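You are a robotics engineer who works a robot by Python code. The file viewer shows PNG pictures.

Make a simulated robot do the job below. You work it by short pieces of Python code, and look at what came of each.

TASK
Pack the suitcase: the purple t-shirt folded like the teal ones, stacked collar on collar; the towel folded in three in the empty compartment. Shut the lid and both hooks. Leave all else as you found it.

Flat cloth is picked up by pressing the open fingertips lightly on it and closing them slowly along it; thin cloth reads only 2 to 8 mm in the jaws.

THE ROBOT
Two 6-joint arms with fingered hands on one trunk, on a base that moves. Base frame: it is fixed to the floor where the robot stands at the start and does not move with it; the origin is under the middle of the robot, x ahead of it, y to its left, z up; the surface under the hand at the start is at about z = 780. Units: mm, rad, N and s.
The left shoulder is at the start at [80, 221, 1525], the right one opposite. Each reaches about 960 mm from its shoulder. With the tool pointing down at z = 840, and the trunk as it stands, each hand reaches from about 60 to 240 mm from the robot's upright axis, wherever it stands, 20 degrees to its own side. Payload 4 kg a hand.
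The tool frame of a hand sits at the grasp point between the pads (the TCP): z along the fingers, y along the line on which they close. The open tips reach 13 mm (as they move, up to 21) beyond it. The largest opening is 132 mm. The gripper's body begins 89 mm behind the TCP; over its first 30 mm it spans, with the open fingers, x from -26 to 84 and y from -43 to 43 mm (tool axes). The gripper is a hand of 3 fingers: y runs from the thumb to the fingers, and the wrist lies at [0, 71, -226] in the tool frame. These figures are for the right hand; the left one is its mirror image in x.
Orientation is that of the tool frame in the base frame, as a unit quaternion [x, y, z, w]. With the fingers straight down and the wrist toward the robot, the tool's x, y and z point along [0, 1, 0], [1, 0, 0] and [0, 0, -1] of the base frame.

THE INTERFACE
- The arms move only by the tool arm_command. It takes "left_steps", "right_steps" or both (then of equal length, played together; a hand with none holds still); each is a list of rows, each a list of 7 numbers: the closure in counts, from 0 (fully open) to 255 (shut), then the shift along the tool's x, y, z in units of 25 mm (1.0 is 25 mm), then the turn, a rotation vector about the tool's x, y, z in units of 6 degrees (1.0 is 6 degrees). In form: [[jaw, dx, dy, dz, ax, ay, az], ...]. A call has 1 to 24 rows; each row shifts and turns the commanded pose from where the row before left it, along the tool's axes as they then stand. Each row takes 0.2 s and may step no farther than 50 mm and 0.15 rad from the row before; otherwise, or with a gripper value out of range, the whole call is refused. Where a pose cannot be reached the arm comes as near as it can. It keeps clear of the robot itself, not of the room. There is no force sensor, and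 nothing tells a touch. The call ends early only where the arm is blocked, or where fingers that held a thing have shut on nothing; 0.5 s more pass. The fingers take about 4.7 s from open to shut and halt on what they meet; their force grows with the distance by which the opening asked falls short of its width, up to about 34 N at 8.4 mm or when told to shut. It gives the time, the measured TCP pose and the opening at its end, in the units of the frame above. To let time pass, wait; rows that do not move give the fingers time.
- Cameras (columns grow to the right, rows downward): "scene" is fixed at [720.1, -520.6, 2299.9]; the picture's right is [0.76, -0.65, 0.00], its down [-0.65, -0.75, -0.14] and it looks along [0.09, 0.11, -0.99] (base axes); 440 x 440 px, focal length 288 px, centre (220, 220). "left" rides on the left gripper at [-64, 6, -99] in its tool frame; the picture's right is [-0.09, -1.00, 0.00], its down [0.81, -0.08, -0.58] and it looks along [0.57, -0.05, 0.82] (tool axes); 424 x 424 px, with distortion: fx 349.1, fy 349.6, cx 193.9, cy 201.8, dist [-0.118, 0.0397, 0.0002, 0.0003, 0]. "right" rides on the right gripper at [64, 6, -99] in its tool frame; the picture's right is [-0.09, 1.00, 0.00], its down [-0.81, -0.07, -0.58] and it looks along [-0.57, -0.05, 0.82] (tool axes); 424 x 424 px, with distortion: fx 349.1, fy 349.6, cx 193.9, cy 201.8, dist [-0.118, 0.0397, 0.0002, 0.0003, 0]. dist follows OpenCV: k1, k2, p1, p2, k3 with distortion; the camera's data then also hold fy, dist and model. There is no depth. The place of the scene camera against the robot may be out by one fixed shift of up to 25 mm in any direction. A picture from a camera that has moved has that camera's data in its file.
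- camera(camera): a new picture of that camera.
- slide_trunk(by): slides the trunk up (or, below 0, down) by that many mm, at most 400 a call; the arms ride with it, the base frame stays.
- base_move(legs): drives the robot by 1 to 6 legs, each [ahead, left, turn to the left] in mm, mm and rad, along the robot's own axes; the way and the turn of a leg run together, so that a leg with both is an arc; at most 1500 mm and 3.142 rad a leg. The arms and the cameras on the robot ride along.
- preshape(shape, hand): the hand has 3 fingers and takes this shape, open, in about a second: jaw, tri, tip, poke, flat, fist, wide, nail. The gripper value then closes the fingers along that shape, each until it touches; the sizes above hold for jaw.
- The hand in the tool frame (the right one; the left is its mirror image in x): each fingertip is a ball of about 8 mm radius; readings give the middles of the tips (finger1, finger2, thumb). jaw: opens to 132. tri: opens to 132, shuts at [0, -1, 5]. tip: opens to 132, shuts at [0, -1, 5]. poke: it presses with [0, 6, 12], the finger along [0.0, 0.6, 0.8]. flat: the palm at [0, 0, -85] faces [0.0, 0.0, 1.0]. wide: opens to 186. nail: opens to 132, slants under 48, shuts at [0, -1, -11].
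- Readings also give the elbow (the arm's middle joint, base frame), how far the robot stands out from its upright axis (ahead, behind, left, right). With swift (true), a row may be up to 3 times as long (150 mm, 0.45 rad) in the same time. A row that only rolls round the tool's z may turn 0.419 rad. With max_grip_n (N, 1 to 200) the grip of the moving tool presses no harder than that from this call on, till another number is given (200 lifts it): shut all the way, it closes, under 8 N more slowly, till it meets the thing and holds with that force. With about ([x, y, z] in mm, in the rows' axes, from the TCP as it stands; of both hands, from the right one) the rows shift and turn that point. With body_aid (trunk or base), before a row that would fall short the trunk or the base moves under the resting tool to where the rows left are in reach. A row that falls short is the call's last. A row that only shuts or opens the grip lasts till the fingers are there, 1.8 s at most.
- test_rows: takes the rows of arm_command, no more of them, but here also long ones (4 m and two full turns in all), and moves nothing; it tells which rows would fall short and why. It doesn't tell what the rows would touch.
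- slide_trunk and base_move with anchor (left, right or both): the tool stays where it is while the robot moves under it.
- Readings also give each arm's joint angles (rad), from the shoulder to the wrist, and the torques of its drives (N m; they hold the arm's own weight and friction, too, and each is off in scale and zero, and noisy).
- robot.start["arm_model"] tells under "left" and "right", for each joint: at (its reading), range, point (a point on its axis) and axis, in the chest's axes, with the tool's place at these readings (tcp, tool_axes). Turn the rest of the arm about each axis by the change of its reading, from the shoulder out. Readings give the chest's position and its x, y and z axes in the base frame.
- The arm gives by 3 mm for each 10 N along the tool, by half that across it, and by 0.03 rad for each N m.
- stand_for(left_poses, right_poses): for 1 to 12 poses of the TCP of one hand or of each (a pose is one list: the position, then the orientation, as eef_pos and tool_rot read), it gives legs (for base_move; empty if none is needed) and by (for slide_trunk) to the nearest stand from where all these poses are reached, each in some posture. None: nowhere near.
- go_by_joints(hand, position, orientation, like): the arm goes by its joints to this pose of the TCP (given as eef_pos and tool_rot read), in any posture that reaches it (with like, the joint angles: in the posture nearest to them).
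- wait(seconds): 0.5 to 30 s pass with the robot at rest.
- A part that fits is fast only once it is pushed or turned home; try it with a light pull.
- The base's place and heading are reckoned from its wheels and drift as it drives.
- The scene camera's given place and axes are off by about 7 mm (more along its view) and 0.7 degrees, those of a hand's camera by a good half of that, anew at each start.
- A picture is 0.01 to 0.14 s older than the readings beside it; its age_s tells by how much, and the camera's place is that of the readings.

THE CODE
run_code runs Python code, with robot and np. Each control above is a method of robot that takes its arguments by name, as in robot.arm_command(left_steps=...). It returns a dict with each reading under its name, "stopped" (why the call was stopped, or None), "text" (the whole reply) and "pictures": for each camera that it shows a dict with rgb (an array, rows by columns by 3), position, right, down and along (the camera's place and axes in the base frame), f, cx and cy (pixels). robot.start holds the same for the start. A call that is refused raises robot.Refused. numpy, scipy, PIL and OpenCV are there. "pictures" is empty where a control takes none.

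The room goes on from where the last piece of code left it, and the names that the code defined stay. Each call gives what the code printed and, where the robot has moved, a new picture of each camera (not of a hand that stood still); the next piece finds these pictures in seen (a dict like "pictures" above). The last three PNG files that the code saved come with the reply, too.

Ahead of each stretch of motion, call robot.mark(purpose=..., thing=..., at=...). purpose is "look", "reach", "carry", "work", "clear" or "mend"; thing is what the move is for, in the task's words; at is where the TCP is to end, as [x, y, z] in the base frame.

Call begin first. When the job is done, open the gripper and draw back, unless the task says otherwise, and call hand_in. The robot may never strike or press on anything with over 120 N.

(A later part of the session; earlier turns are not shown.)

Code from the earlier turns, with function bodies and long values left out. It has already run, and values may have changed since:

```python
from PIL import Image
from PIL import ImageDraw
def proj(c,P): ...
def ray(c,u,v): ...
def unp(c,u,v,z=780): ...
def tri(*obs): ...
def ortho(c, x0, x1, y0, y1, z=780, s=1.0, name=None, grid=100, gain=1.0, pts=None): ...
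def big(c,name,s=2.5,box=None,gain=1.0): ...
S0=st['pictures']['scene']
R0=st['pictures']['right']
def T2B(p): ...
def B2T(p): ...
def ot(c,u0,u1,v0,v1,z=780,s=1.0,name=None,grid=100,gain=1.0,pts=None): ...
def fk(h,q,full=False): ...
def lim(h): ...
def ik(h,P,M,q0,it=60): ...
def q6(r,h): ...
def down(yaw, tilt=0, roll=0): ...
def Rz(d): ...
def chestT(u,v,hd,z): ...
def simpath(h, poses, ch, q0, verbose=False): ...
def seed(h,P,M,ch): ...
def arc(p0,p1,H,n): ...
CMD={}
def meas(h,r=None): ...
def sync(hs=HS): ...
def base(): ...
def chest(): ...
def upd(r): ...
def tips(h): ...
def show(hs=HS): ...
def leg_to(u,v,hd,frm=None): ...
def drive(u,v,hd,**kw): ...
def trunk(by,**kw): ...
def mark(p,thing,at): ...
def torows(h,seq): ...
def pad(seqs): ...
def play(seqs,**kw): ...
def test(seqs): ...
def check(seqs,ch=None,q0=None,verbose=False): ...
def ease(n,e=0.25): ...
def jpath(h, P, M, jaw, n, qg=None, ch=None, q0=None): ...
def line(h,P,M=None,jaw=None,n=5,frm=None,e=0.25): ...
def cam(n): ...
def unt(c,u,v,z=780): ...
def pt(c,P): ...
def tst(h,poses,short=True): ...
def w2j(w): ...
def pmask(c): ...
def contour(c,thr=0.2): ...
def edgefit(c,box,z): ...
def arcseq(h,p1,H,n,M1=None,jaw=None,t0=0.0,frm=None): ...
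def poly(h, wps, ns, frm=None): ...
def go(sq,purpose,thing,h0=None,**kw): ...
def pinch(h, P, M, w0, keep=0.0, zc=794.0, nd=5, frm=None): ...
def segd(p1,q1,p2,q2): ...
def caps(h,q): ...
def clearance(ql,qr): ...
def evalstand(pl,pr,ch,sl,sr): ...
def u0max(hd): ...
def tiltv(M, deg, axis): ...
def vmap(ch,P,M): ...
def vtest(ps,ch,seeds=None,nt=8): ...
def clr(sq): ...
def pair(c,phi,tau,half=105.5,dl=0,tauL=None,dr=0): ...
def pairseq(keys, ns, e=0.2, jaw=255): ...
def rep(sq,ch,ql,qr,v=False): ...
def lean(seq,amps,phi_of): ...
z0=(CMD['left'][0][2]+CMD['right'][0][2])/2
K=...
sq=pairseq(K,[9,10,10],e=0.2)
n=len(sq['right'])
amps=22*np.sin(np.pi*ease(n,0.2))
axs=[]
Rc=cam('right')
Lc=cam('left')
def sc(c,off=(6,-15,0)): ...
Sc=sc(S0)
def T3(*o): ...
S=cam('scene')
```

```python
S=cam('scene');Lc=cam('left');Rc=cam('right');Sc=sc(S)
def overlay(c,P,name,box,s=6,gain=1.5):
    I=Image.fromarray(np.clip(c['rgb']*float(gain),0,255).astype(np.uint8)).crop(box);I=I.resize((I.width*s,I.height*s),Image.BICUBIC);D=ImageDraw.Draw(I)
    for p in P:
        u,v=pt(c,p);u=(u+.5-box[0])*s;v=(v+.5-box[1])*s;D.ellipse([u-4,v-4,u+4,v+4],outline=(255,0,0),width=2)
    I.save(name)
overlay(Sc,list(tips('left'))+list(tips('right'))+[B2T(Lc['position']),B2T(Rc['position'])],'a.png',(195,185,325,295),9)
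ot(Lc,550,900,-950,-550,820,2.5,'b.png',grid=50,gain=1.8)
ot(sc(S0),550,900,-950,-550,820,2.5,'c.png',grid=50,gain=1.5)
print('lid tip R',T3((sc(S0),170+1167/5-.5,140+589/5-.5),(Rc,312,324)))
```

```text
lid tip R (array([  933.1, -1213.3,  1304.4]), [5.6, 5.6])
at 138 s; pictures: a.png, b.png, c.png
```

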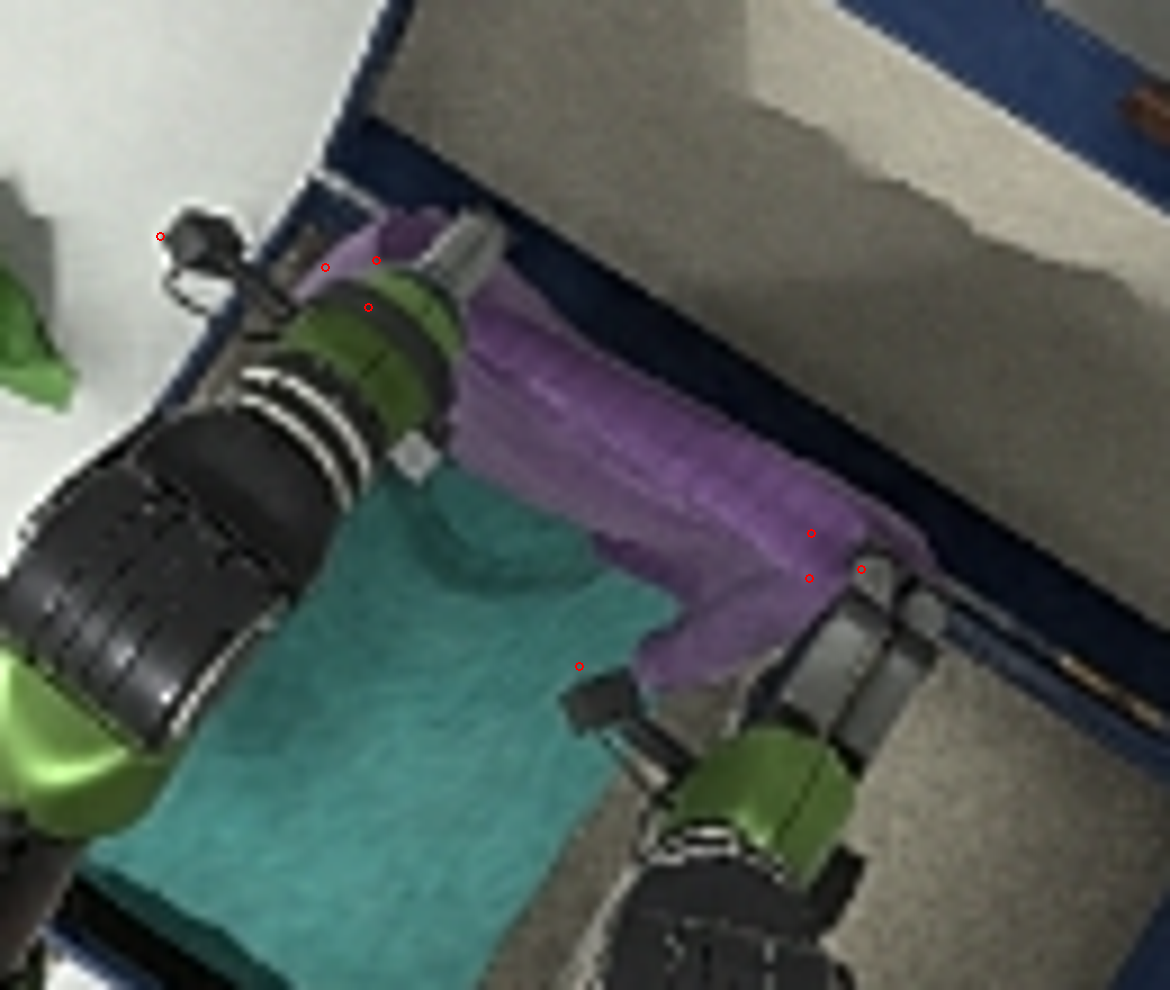

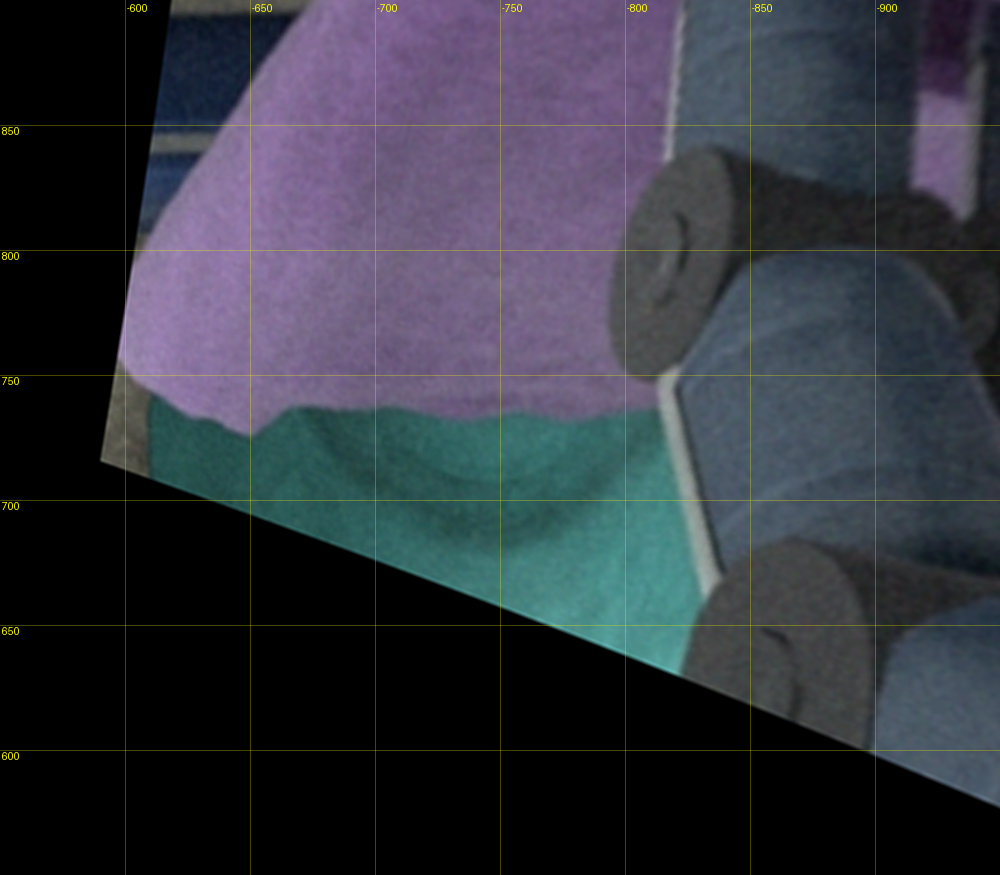

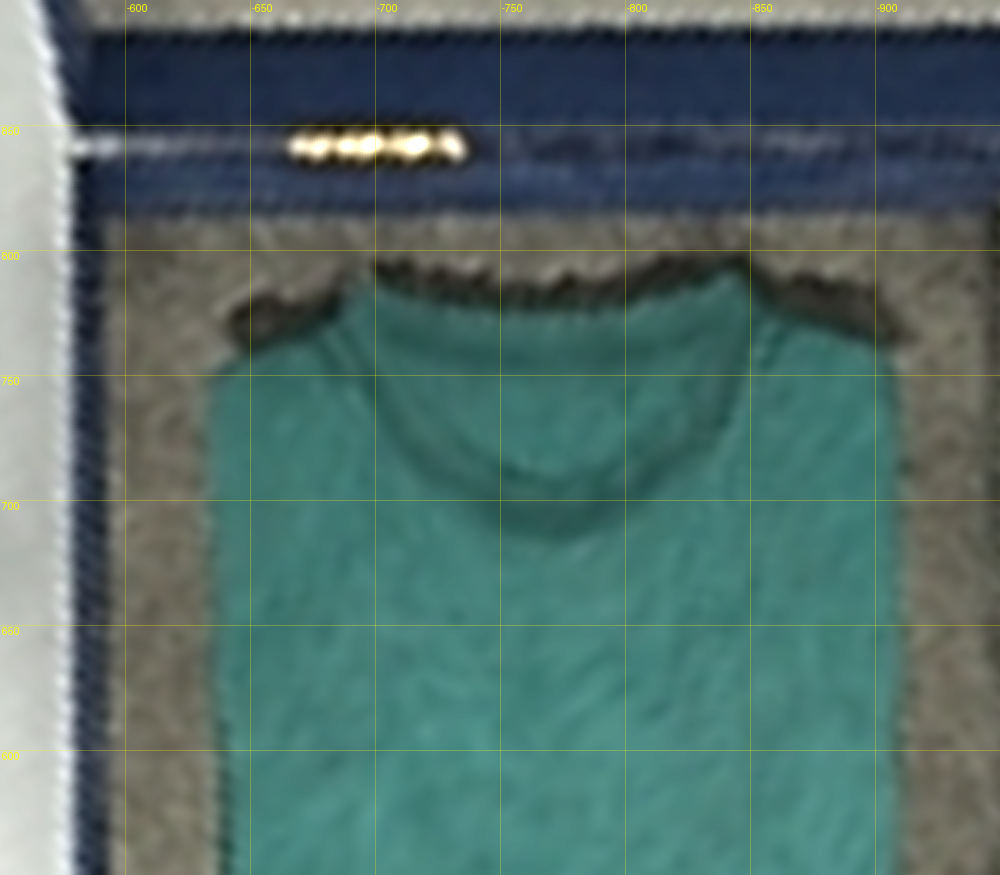

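```python
OFF=(3,9,0)
cL,cR_=CMD['left'][0],CMD['right'][0];c0=(cL+cR_)/2
K=[(*c0,1.0,68,107,13,30,-4),(783,-749,1215,0,58,108,11,22,-2),(780,-748,1180,0,54,108,10,20,-1),(690,-748,1095,0,45,108,10,14,0)]
sq=pairseq(K,[5,2,7],e=0.2);check(sq);clr(sq)
if go(sq,'carry','purple t-shirt'):
    S=sc(cam('scene'),OFF);ot(S,300,950,-1100,-450,830,1.8,'o.png',grid=50,gain=1.7)
    big(cam('right'),'a.png',2,gain=2);big(cam('left'),'b.png',2,gain=2)
```

```text
left n 14 err 0.1 margin 0.16 elbow z 1216 maxdq 0.08 step 23 mm 0.033 rad qend [ 0.09  0.15  1.76  0.24 -1.01  2.81]
right n 14 err 0.1 margin 0.22 elbow z 1242 maxdq 0.08 step 23 mm 0.044 rad qend [-0.53  0.35  1.51 -0.05 -1.79  0.54]
arm clearance 93
t 141.8 base [  68.53 -901.04    1.21] chest z 1580.6
left P [ 690.11 -639.09 1094.1 ] cmd-P [-0.11 -0.91  0.9 ] z [ 0.24 -0.   -0.97] yaw 169.6 w 14.9 jaw 255
   tips [[-11.9, 10.4, 3.8], [11.2, 10.1, 2.5], [0.0, -8.1, -1.0]] q [ 0.09  0.14  1.78  0.24 -1.01  2.81] tq [ 0.79 14.82  9.48 -0.14  0.78 -0.08]
right P [ 689.8  -854.66 1094.5 ] cmd-P [ 0.2  -1.34  0.5 ] z [ 0.71 -0.   -0.71] yaw -0.1 w 13.8 jaw 255
   tips [[12.2, 10.9, 4.6], [-12.7, 10.8, 2.5], [-0.1, -7.6, -1.4]] q [-0.53  0.34  1.53 -0.05 -1.79  0.54] tq [-0.12 13.87  7.8  -0.45  0.17  0.01]
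at 143 s; pictures: scene, right, left, o.png, a.png, b.png
```

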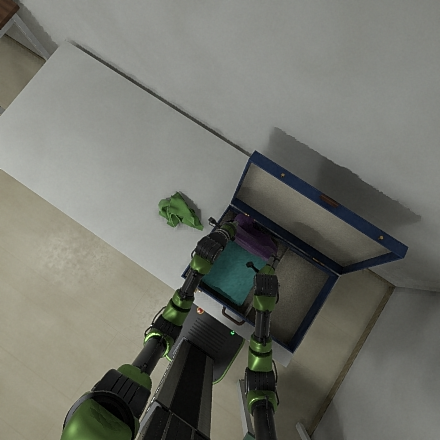

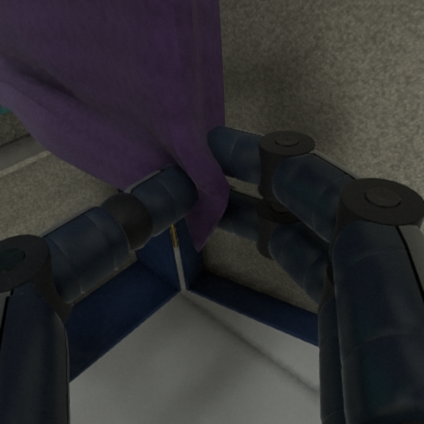

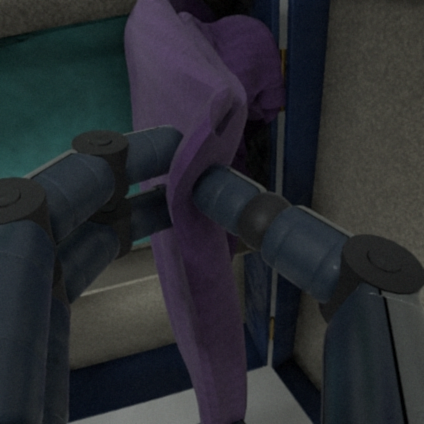

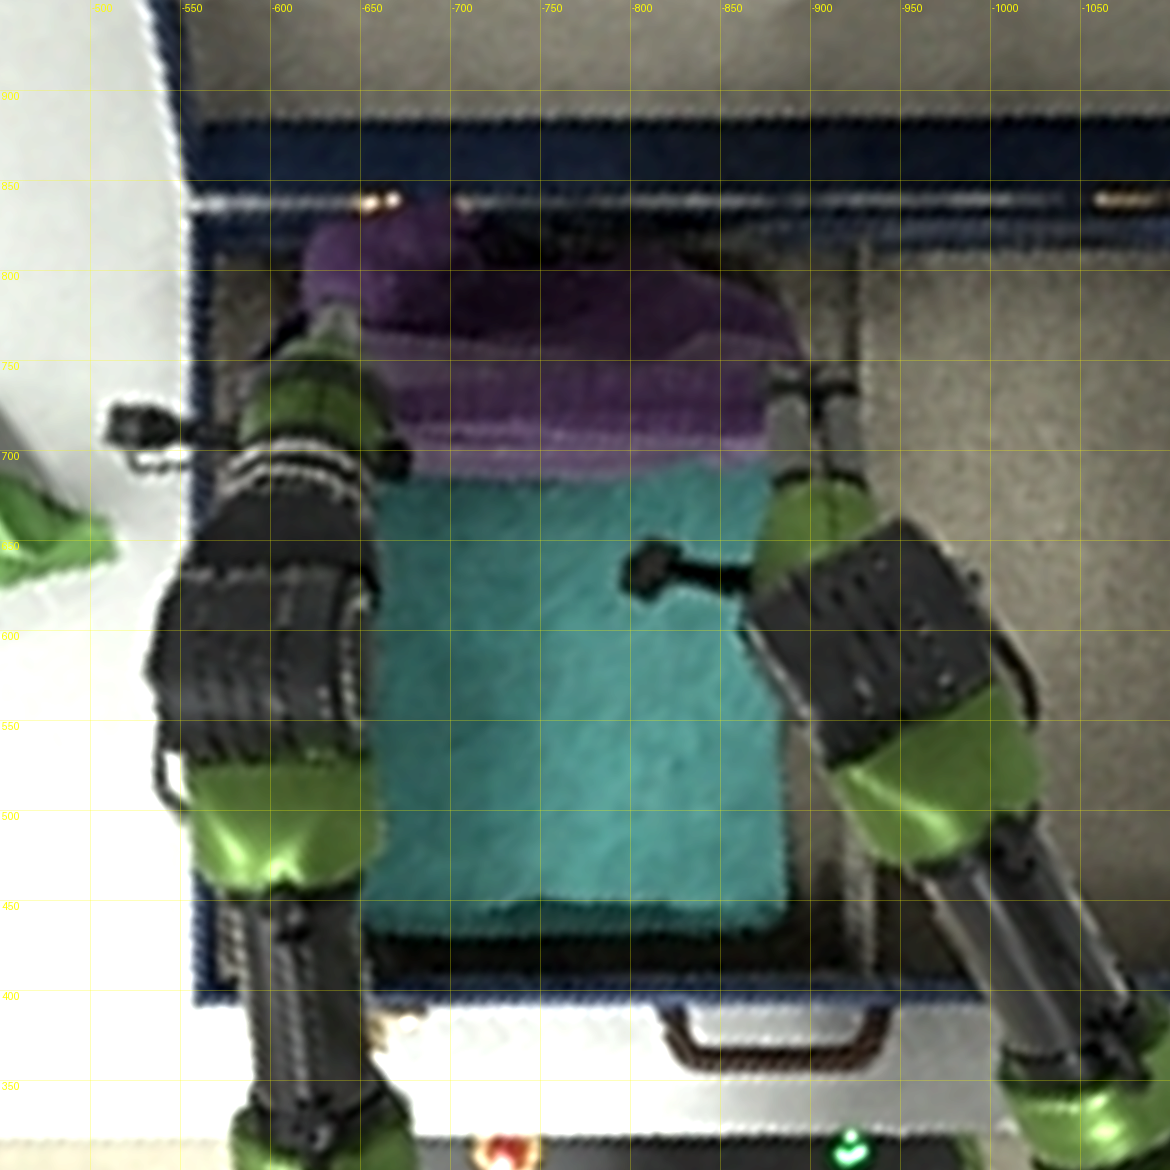

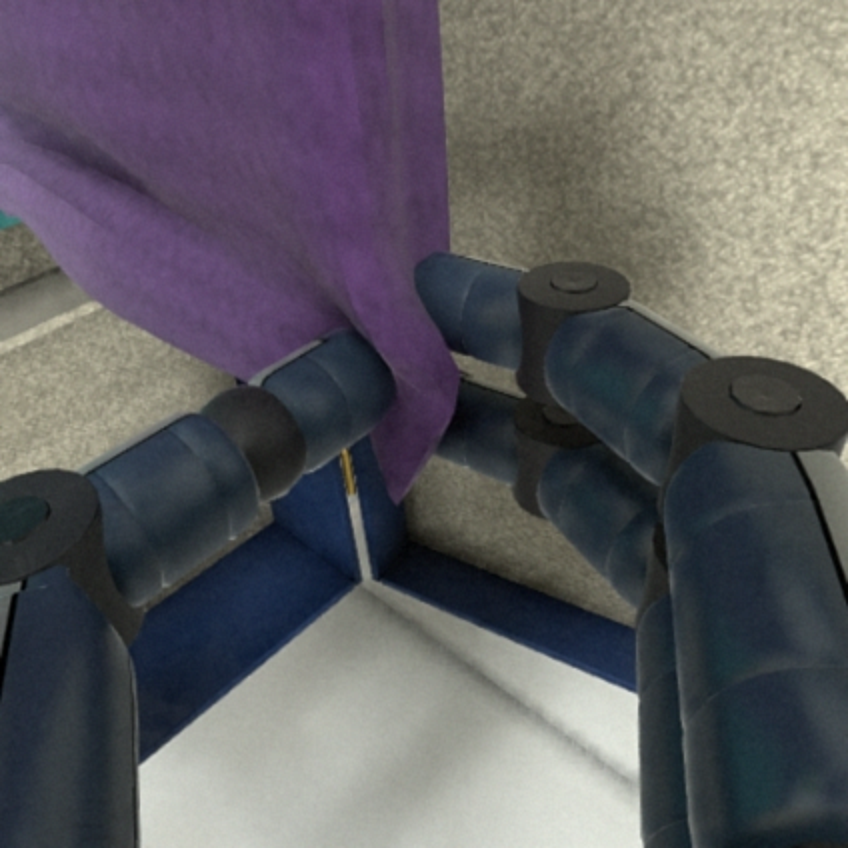

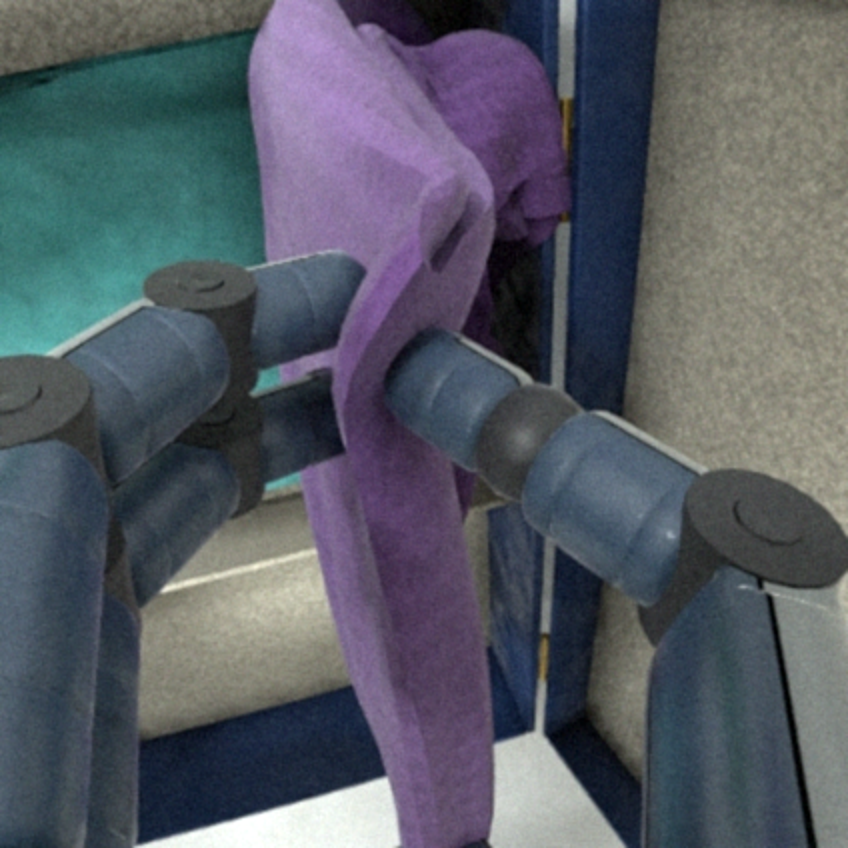

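```python
K=[(690,-748,1095,0,45,108,10,14,0),(632,-748,1105,0,47,108,10,14,0)]
sq=pairseq(K,[6],e=0.3);check(sq);clr(sq)
if go(sq,'carry','purple t-shirt'):
    S=sc(cam('scene'),OFF);ot(S,300,950,-1100,-450,830,1.8,'o.png',grid=50,gain=1.9)
    big(cam('right'),'a.png',2,gain=2);big(cam('left'),'b.png',2,gain=2.5)
```

```text
left n 6 err 0.2 margin 0.19 elbow z 1206 maxdq 0.04 step 13 mm 0.000 rad qend [ 0.11  0.01  1.97  0.25 -1.07  2.81]
right n 6 err 0.0 margin 0.17 elbow z 1222 maxdq 0.05 step 13 mm 0.008 rad qend [-0.6   0.21  1.73 -0.07 -1.84  0.6 ]
arm clearance 92
t 144.1 base [  68.53 -901.04    1.21] chest z 1580.6
left P [ 632.35 -639.04 1104.6 ] cmd-P [-0.35 -0.96  0.4 ] z [ 0.24 -0.   -0.97] yaw 169.6 w 14.9 jaw 255
   tips [[-11.9, 10.4, 3.8], [11.2, 10.1, 2.5], [0.0, -8.1, -1.0]] q [ 0.11  0.01  1.98  0.25 -1.07  2.81] tq [ 0.51 11.15  9.69 -0.16  0.77 -0.12]
right P [ 631.49 -854.35 1105.  ] cmd-P [ 0.51 -1.65  0.  ] z [ 0.73 -0.   -0.68] yaw -0.1 w 13.8 jaw 255
   tips [[12.2, 10.9, 4.6], [-12.7, 10.8, 2.5], [-0.1, -7.6, -1.4]] q [-0.6   0.21  1.74 -0.07 -1.85  0.6 ] tq [ 0.28 12.16  7.53 -0.38  0.36  0.  ]
at 145 s; pictures: scene, right, left, o.png, a.png, b.png
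```

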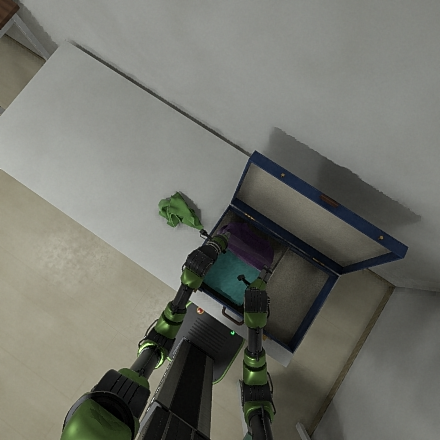

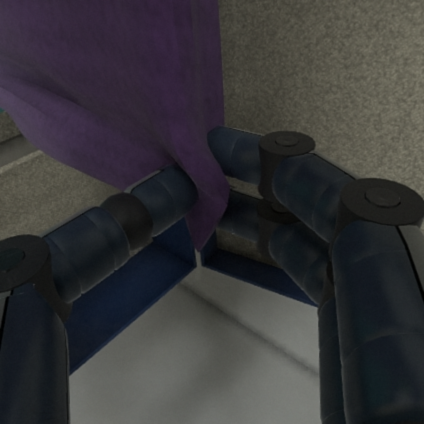

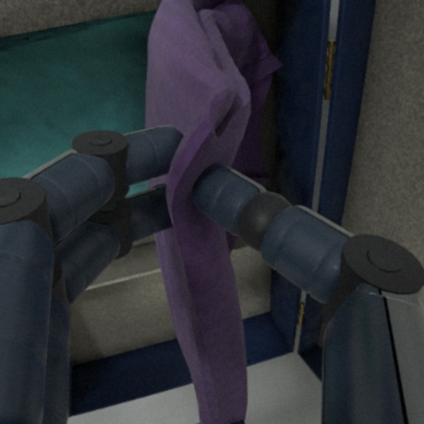

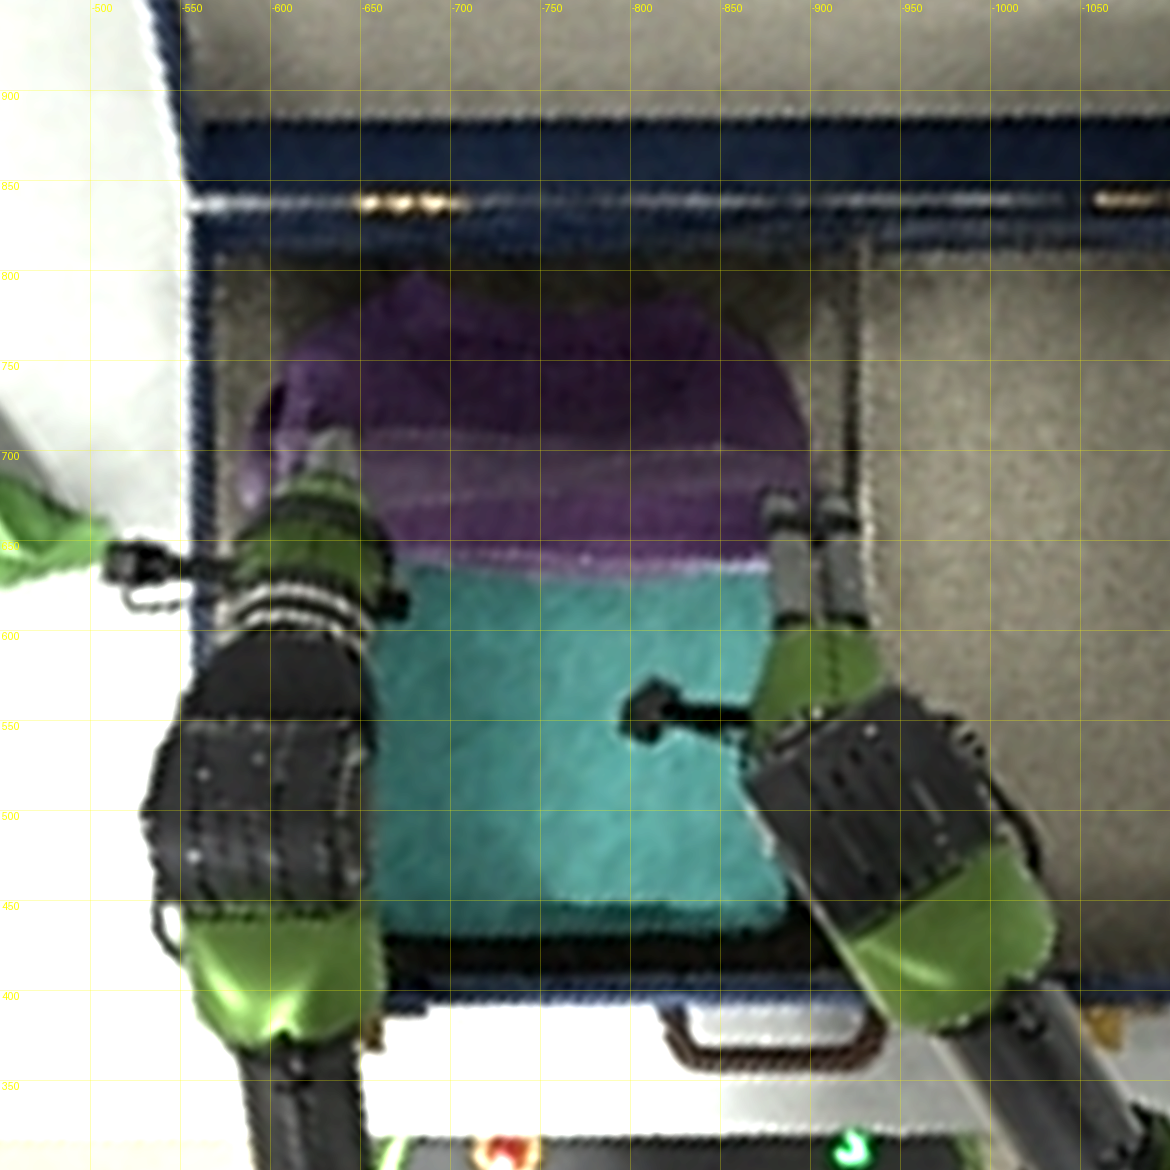

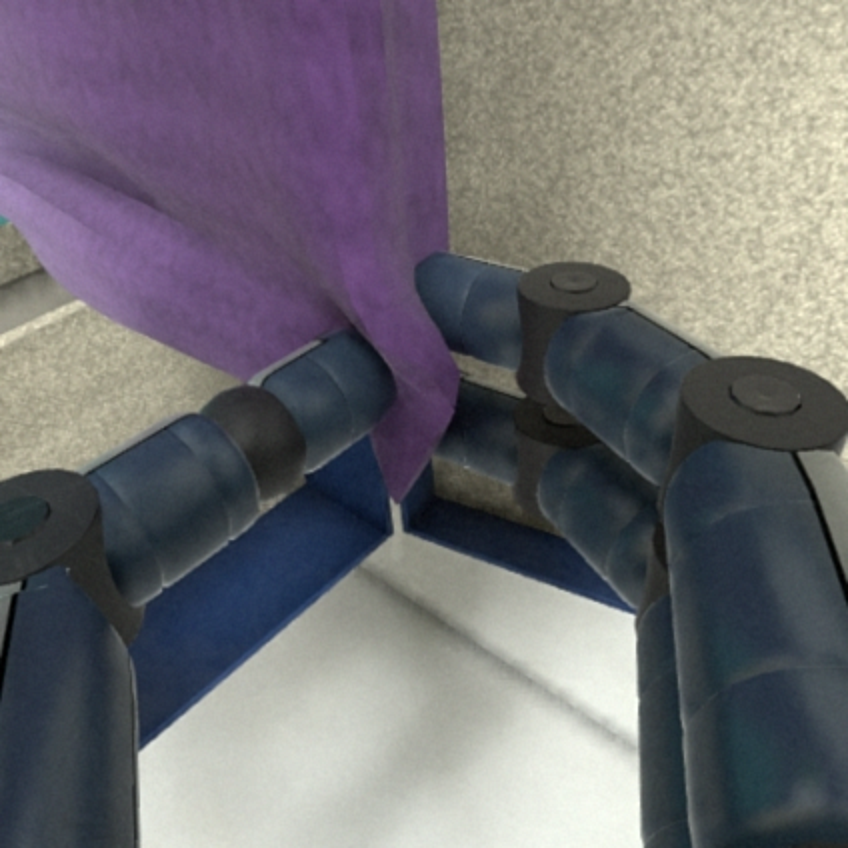

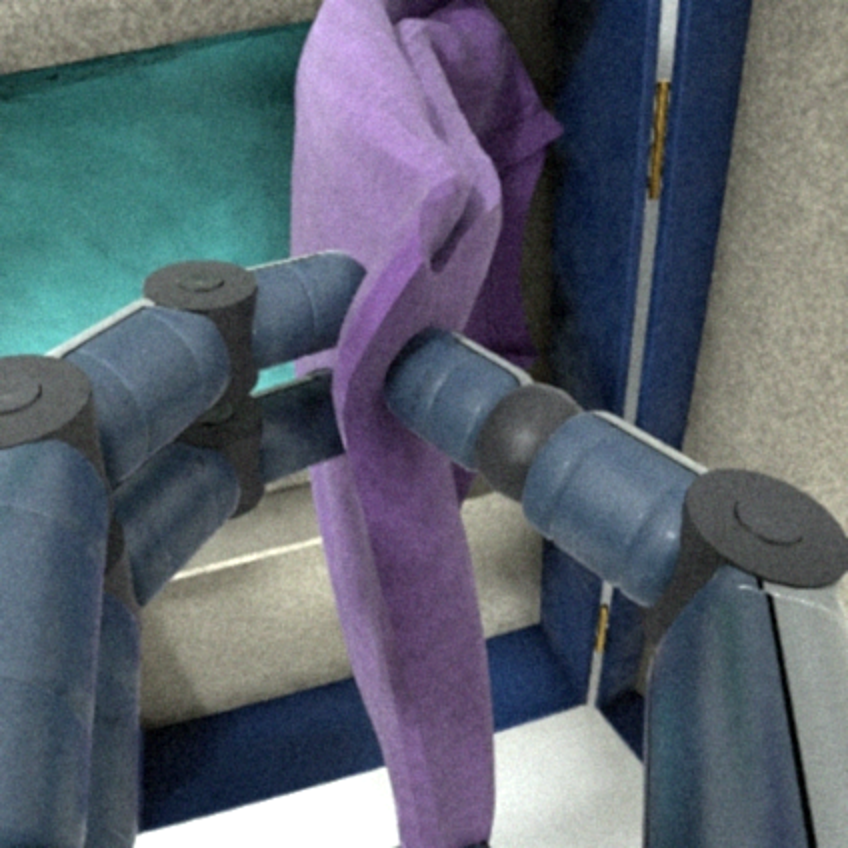

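```python
K=[(632,-748,1105,0,47,108,10,14,0),(570,-747,1020,0,36,108,9,8,0),(503,-747,930,0,24,108,8,0,0),(466,-747,880,0,15,108,8,-5,0)]
sq=pairseq(K,[5,5,4],e=0.2);check(sq);clr(sq)
if go(sq,'carry','purple t-shirt'):
    S=sc(cam('scene'),OFF);ot(S,300,950,-1100,-450,840,1.8,'o.png',grid=50,gain=1.7)
    big(cam('right'),'a.png',2,gain=2);big(cam('left'),'b.png',2,gain=2.5)
```

```text
left n 14 err 0.2 margin 0.20 elbow z 1204 maxdq 0.04 step 28 mm 0.036 rad qend [ 0.15 -0.24  1.63  0.25 -0.83  2.72]
right n 14 err 0.1 margin 0.17 elbow z 1212 maxdq 0.05 step 28 mm 0.051 rad qend [-0.66  0.14  1.25  0.27 -1.73  0.67]
arm clearance 92
t 147.9 base [  68.53 -901.04    1.21] chest z 1580.6
left P [ 466.2  -638.21  879.5 ] cmd-P [-0.2  -0.79  0.5 ] z [-0.08 -0.01 -1.  ] yaw 171.9 w 14.6 jaw 255
   tips [[-11.9, 10.4, 3.8], [12.6, 10.9, 3.8], [0.1, -7.2, -1.1]] q [ 0.15 -0.25  1.64  0.26 -0.82  2.71] tq [ 1.21  5.25  8.32 -0.1   0.55 -0.18]
right P [ 466.02 -853.71  880.7 ] cmd-P [-0.02 -1.29 -0.7 ] z [ 0.26 -0.   -0.97] yaw 0.1 w 13.7 jaw 255
   tips [[12.2, 10.9, 4.6], [-11.5, 10.2, 3.2], [-0.1, -7.6, -1.4]] q [-0.66  0.13  1.27  0.27 -1.74  0.68] tq [-0.17  9.55  6.36  0.07 -0.2  -0.03]
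at 149 s; pictures: scene, right, left, o.png, a.png, b.png
```

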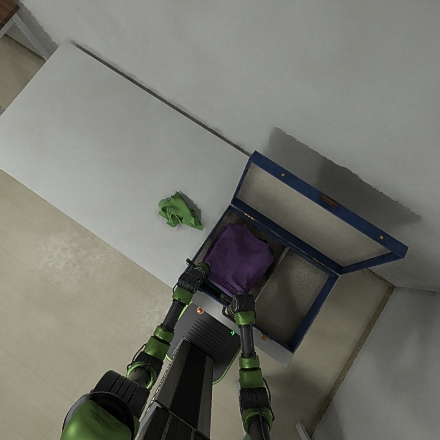

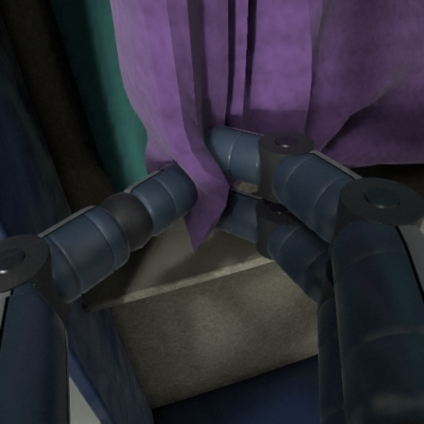

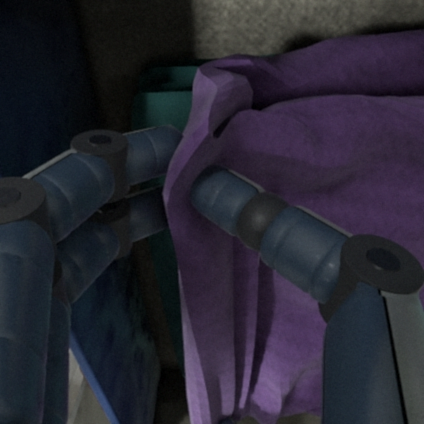

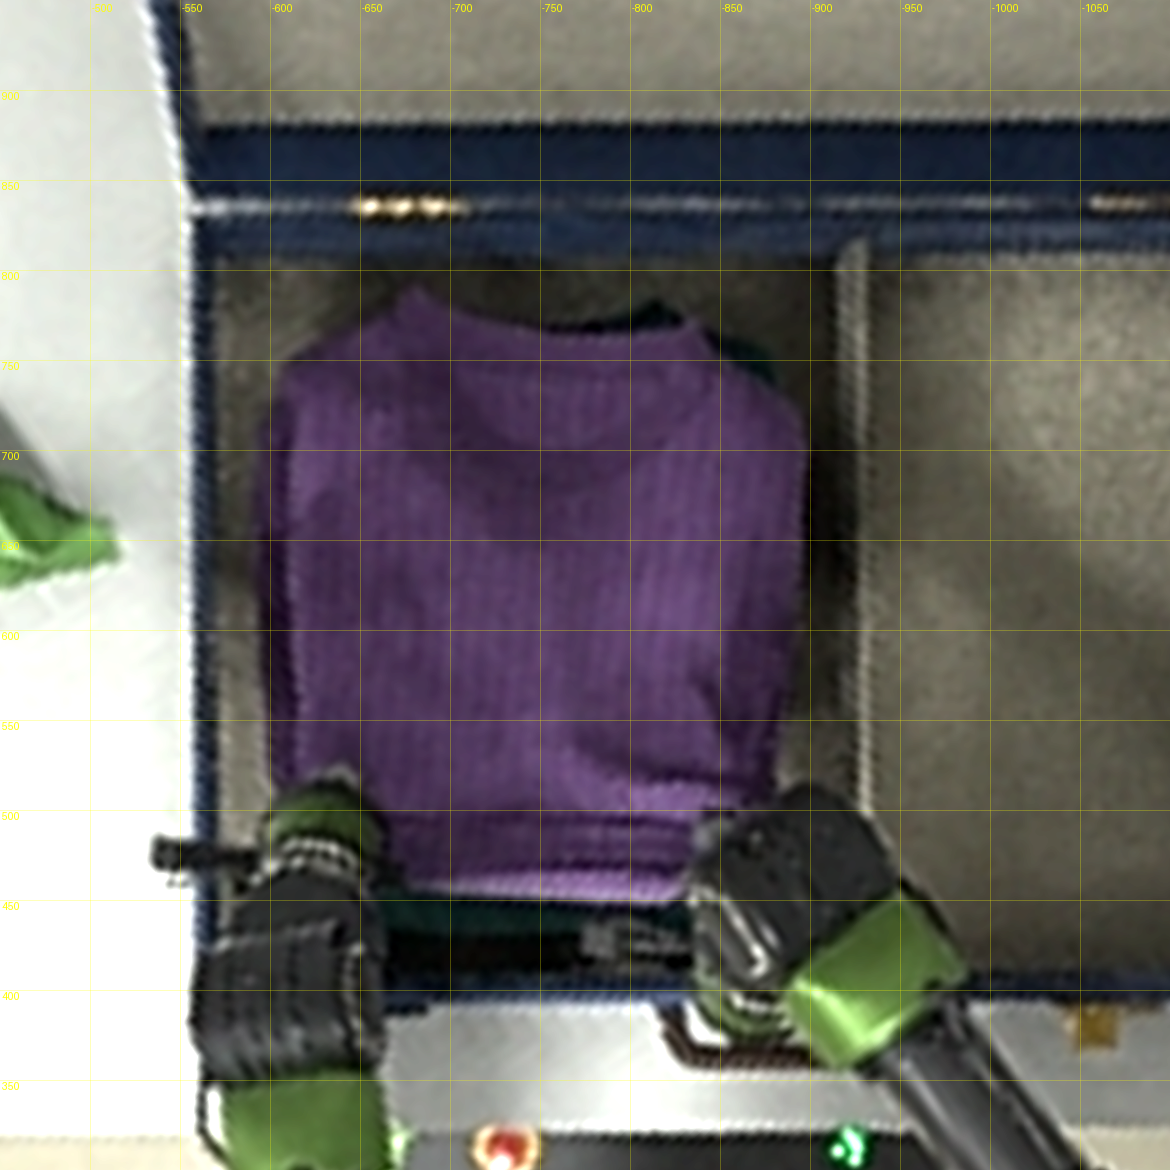

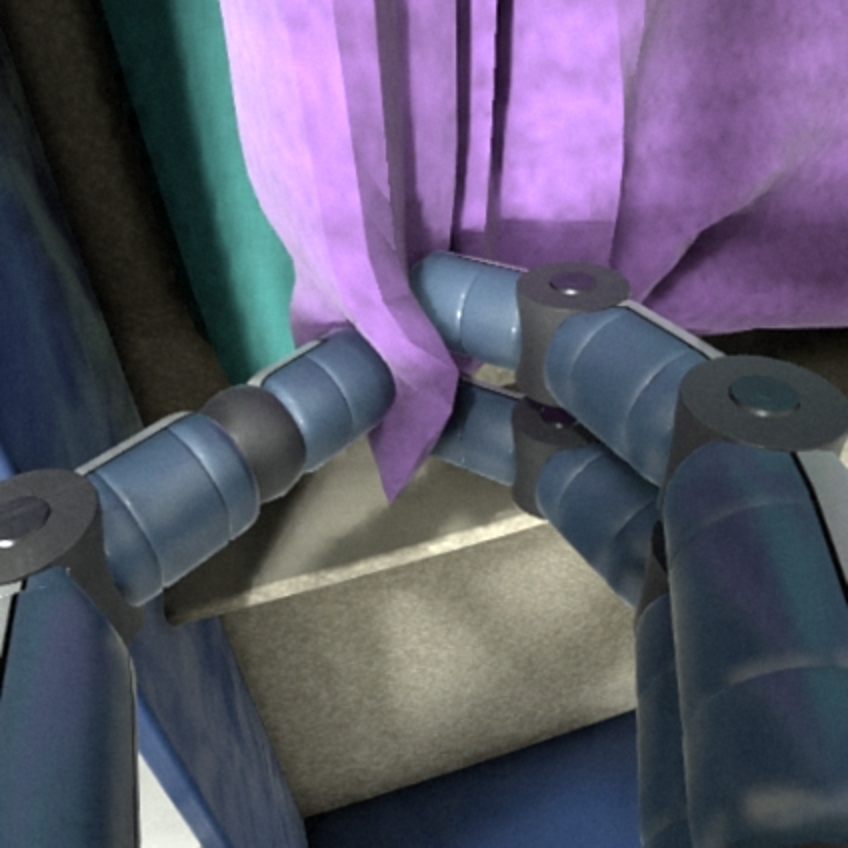

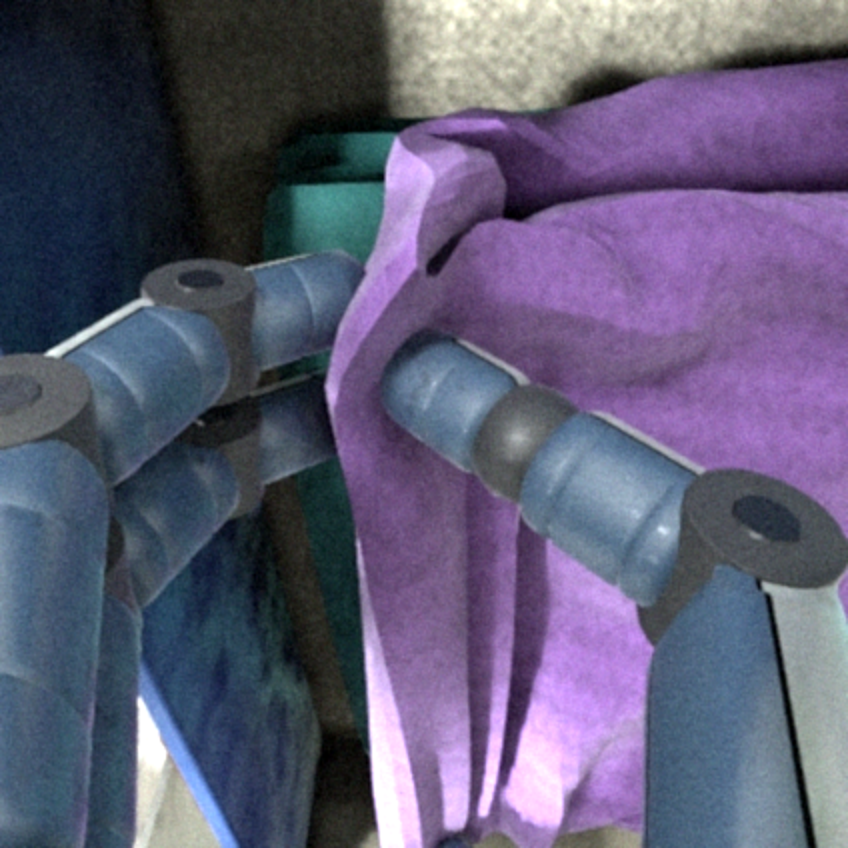

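```python
a=line('left',(450,-639,860),None,None,4);b=line('right',(450,-855,860),None,None,4)
a+=line('left',(448,-639,860),None,w2j(26),5,frm=a[-1],e=0);b+=line('right',(448,-855,860),None,w2j(26),5,frm=b[-1],e=0)
a+=line('left',(452,-635,940),None,w2j(30),6,frm=a[-1]);b+=line('right',(452,-858,940),down(0,22),w2j(30),6,frm=b[-1])
sq={'left':a,'right':b};check(sq);clr(sq)
if go(sq,'clear','purple t-shirt'):
    S=sc(cam('scene'),OFF);ot(S,300,950,-1100,-450,840,1.8,'o.png',grid=50,gain=1.7)
    big(cam('right'),'a.png',2,gain=2);big(cam('left'),'b.png',2,gain=2.5)
```

```text
left n 15 err 0.1 margin 0.26 elbow z 1208 maxdq 0.06 step 16 mm 0.000 rad qend [ 0.17 -0.3   1.86  0.24 -0.99  2.75]
right n 15 err 0.1 margin 0.18 elbow z 1206 maxdq 0.08 step 16 mm 0.025 rad qend [-0.72  0.01  1.58  0.22 -1.82  0.77]
arm clearance 98
t 153.5 base [  68.53 -901.04    1.21] chest z 1580.6
left P [ 452.39 -634.51  939.5 ] cmd-P [-0.39 -0.49  0.5 ] z [-0.09  0.   -1.  ] yaw 171.9 w 27.2 jaw 198
   tips [[-12.3, 21.7, 5.2], [12.1, 23.9, 6.9], [0.1, -23.4, 3.4]] q [ 0.16 -0.31  1.87  0.23 -0.99  2.75] tq [ 0.19  4.28  9.26  0.1   0.42 -0.03]
right P [ 451.67 -857.42  940.6 ] cmd-P [ 0.33 -0.58 -0.6 ] z [ 0.37 -0.01 -0.93] yaw 0.1 w 29.9 jaw 198
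   tips [[12.6, 22.4, 5.3], [-12.8, 21.7, 4.7], [-0.2, -24.6, 4.7]] q [-0.72  0.    1.59  0.22 -1.83  0.78] tq [ 0.19  8.88  6.81  0.07  0.12 -0.1 ]
at 154 s; pictures: scene, right, left, o.png, a.png, b.png
```

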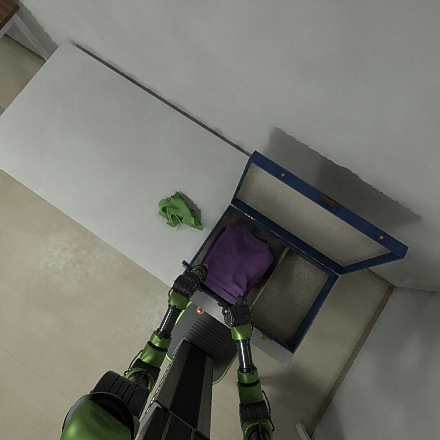

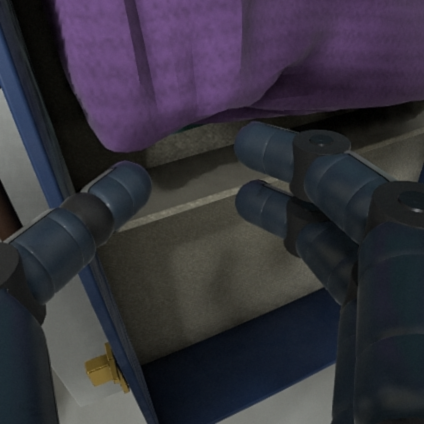

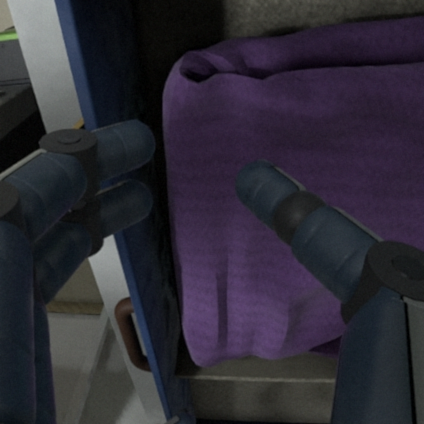

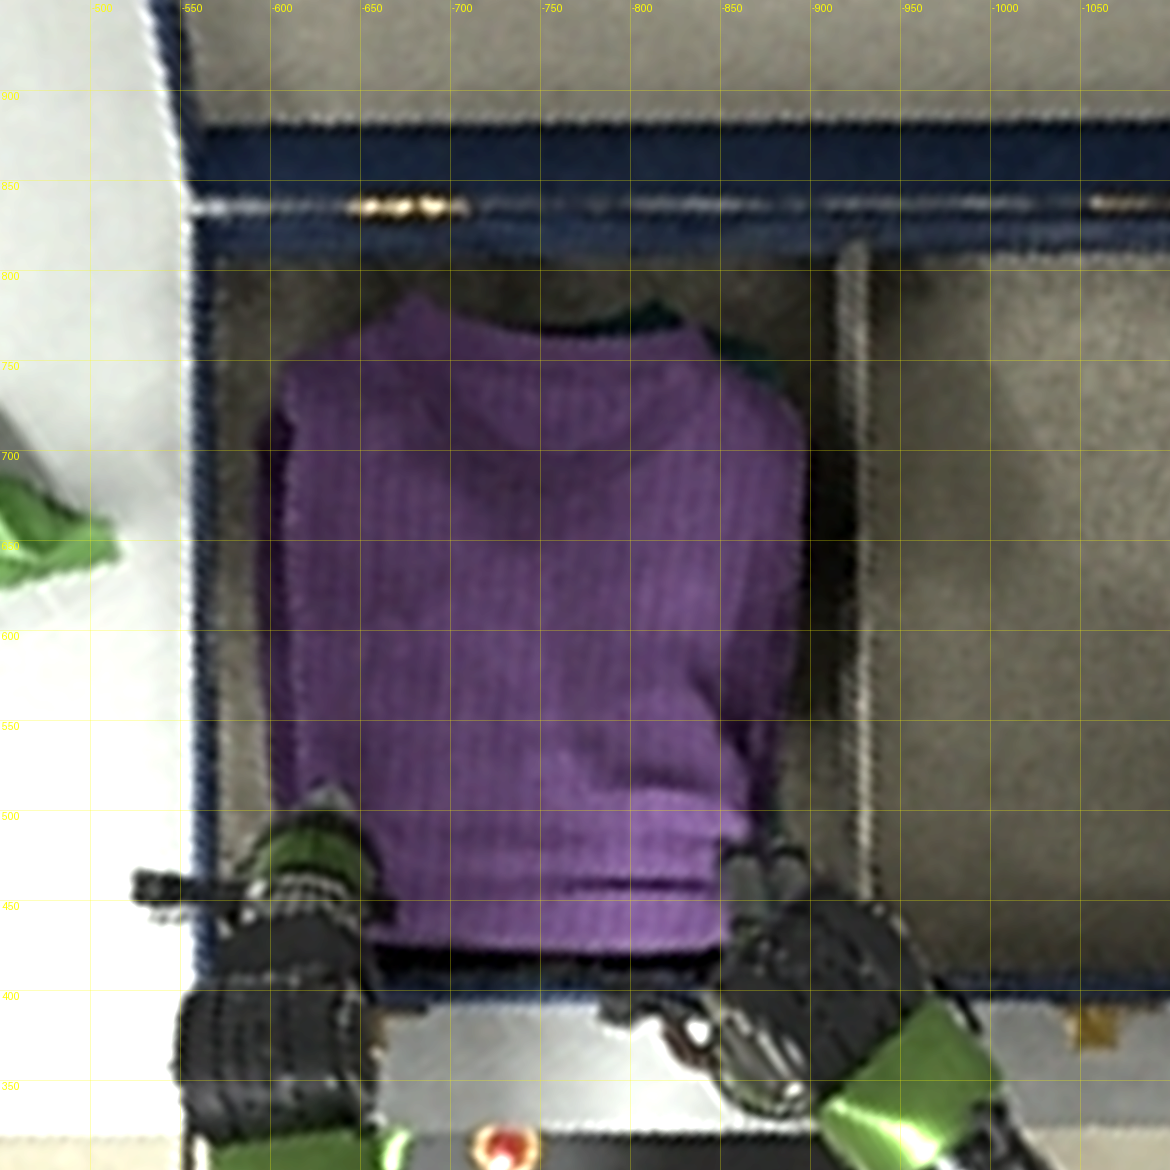

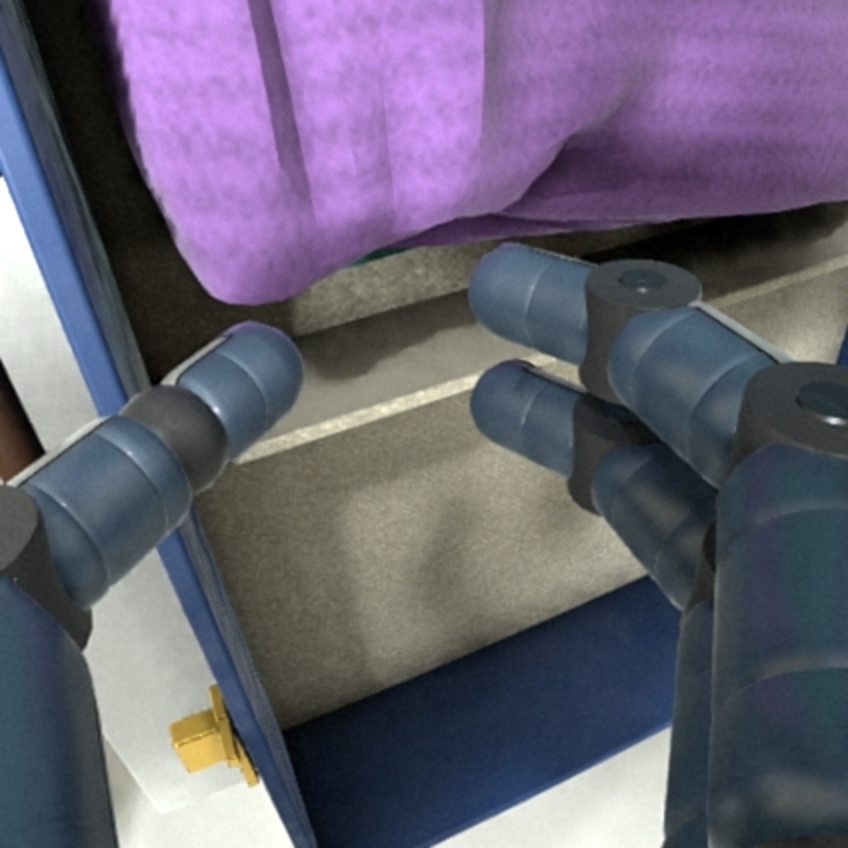

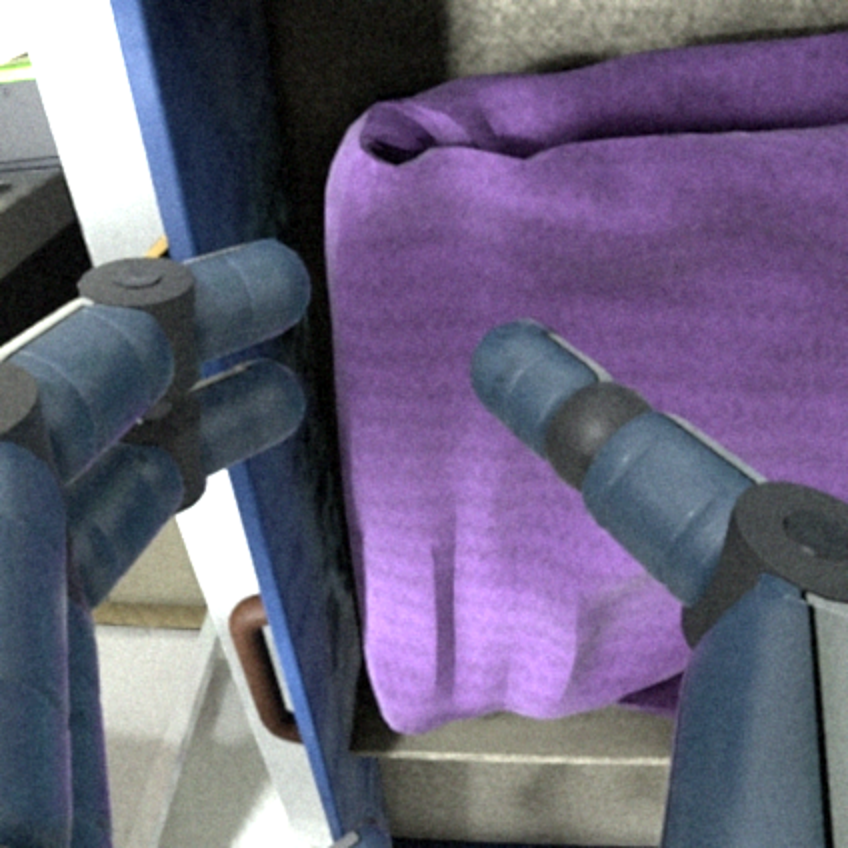

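```python
big(R0,'a.png',6,box=(230,170,400,355),gain=1.4)
ot(sc(cam('scene'),OFF),500,820,-560,-180,810,3,'b.png',grid=50,gain=1.4)
ot(R0,500,820,-580,-200,810,3,'c.png',grid=50,gain=1.4)
```

```text
at 154 s; pictures: a.png, b.png, c.png
```

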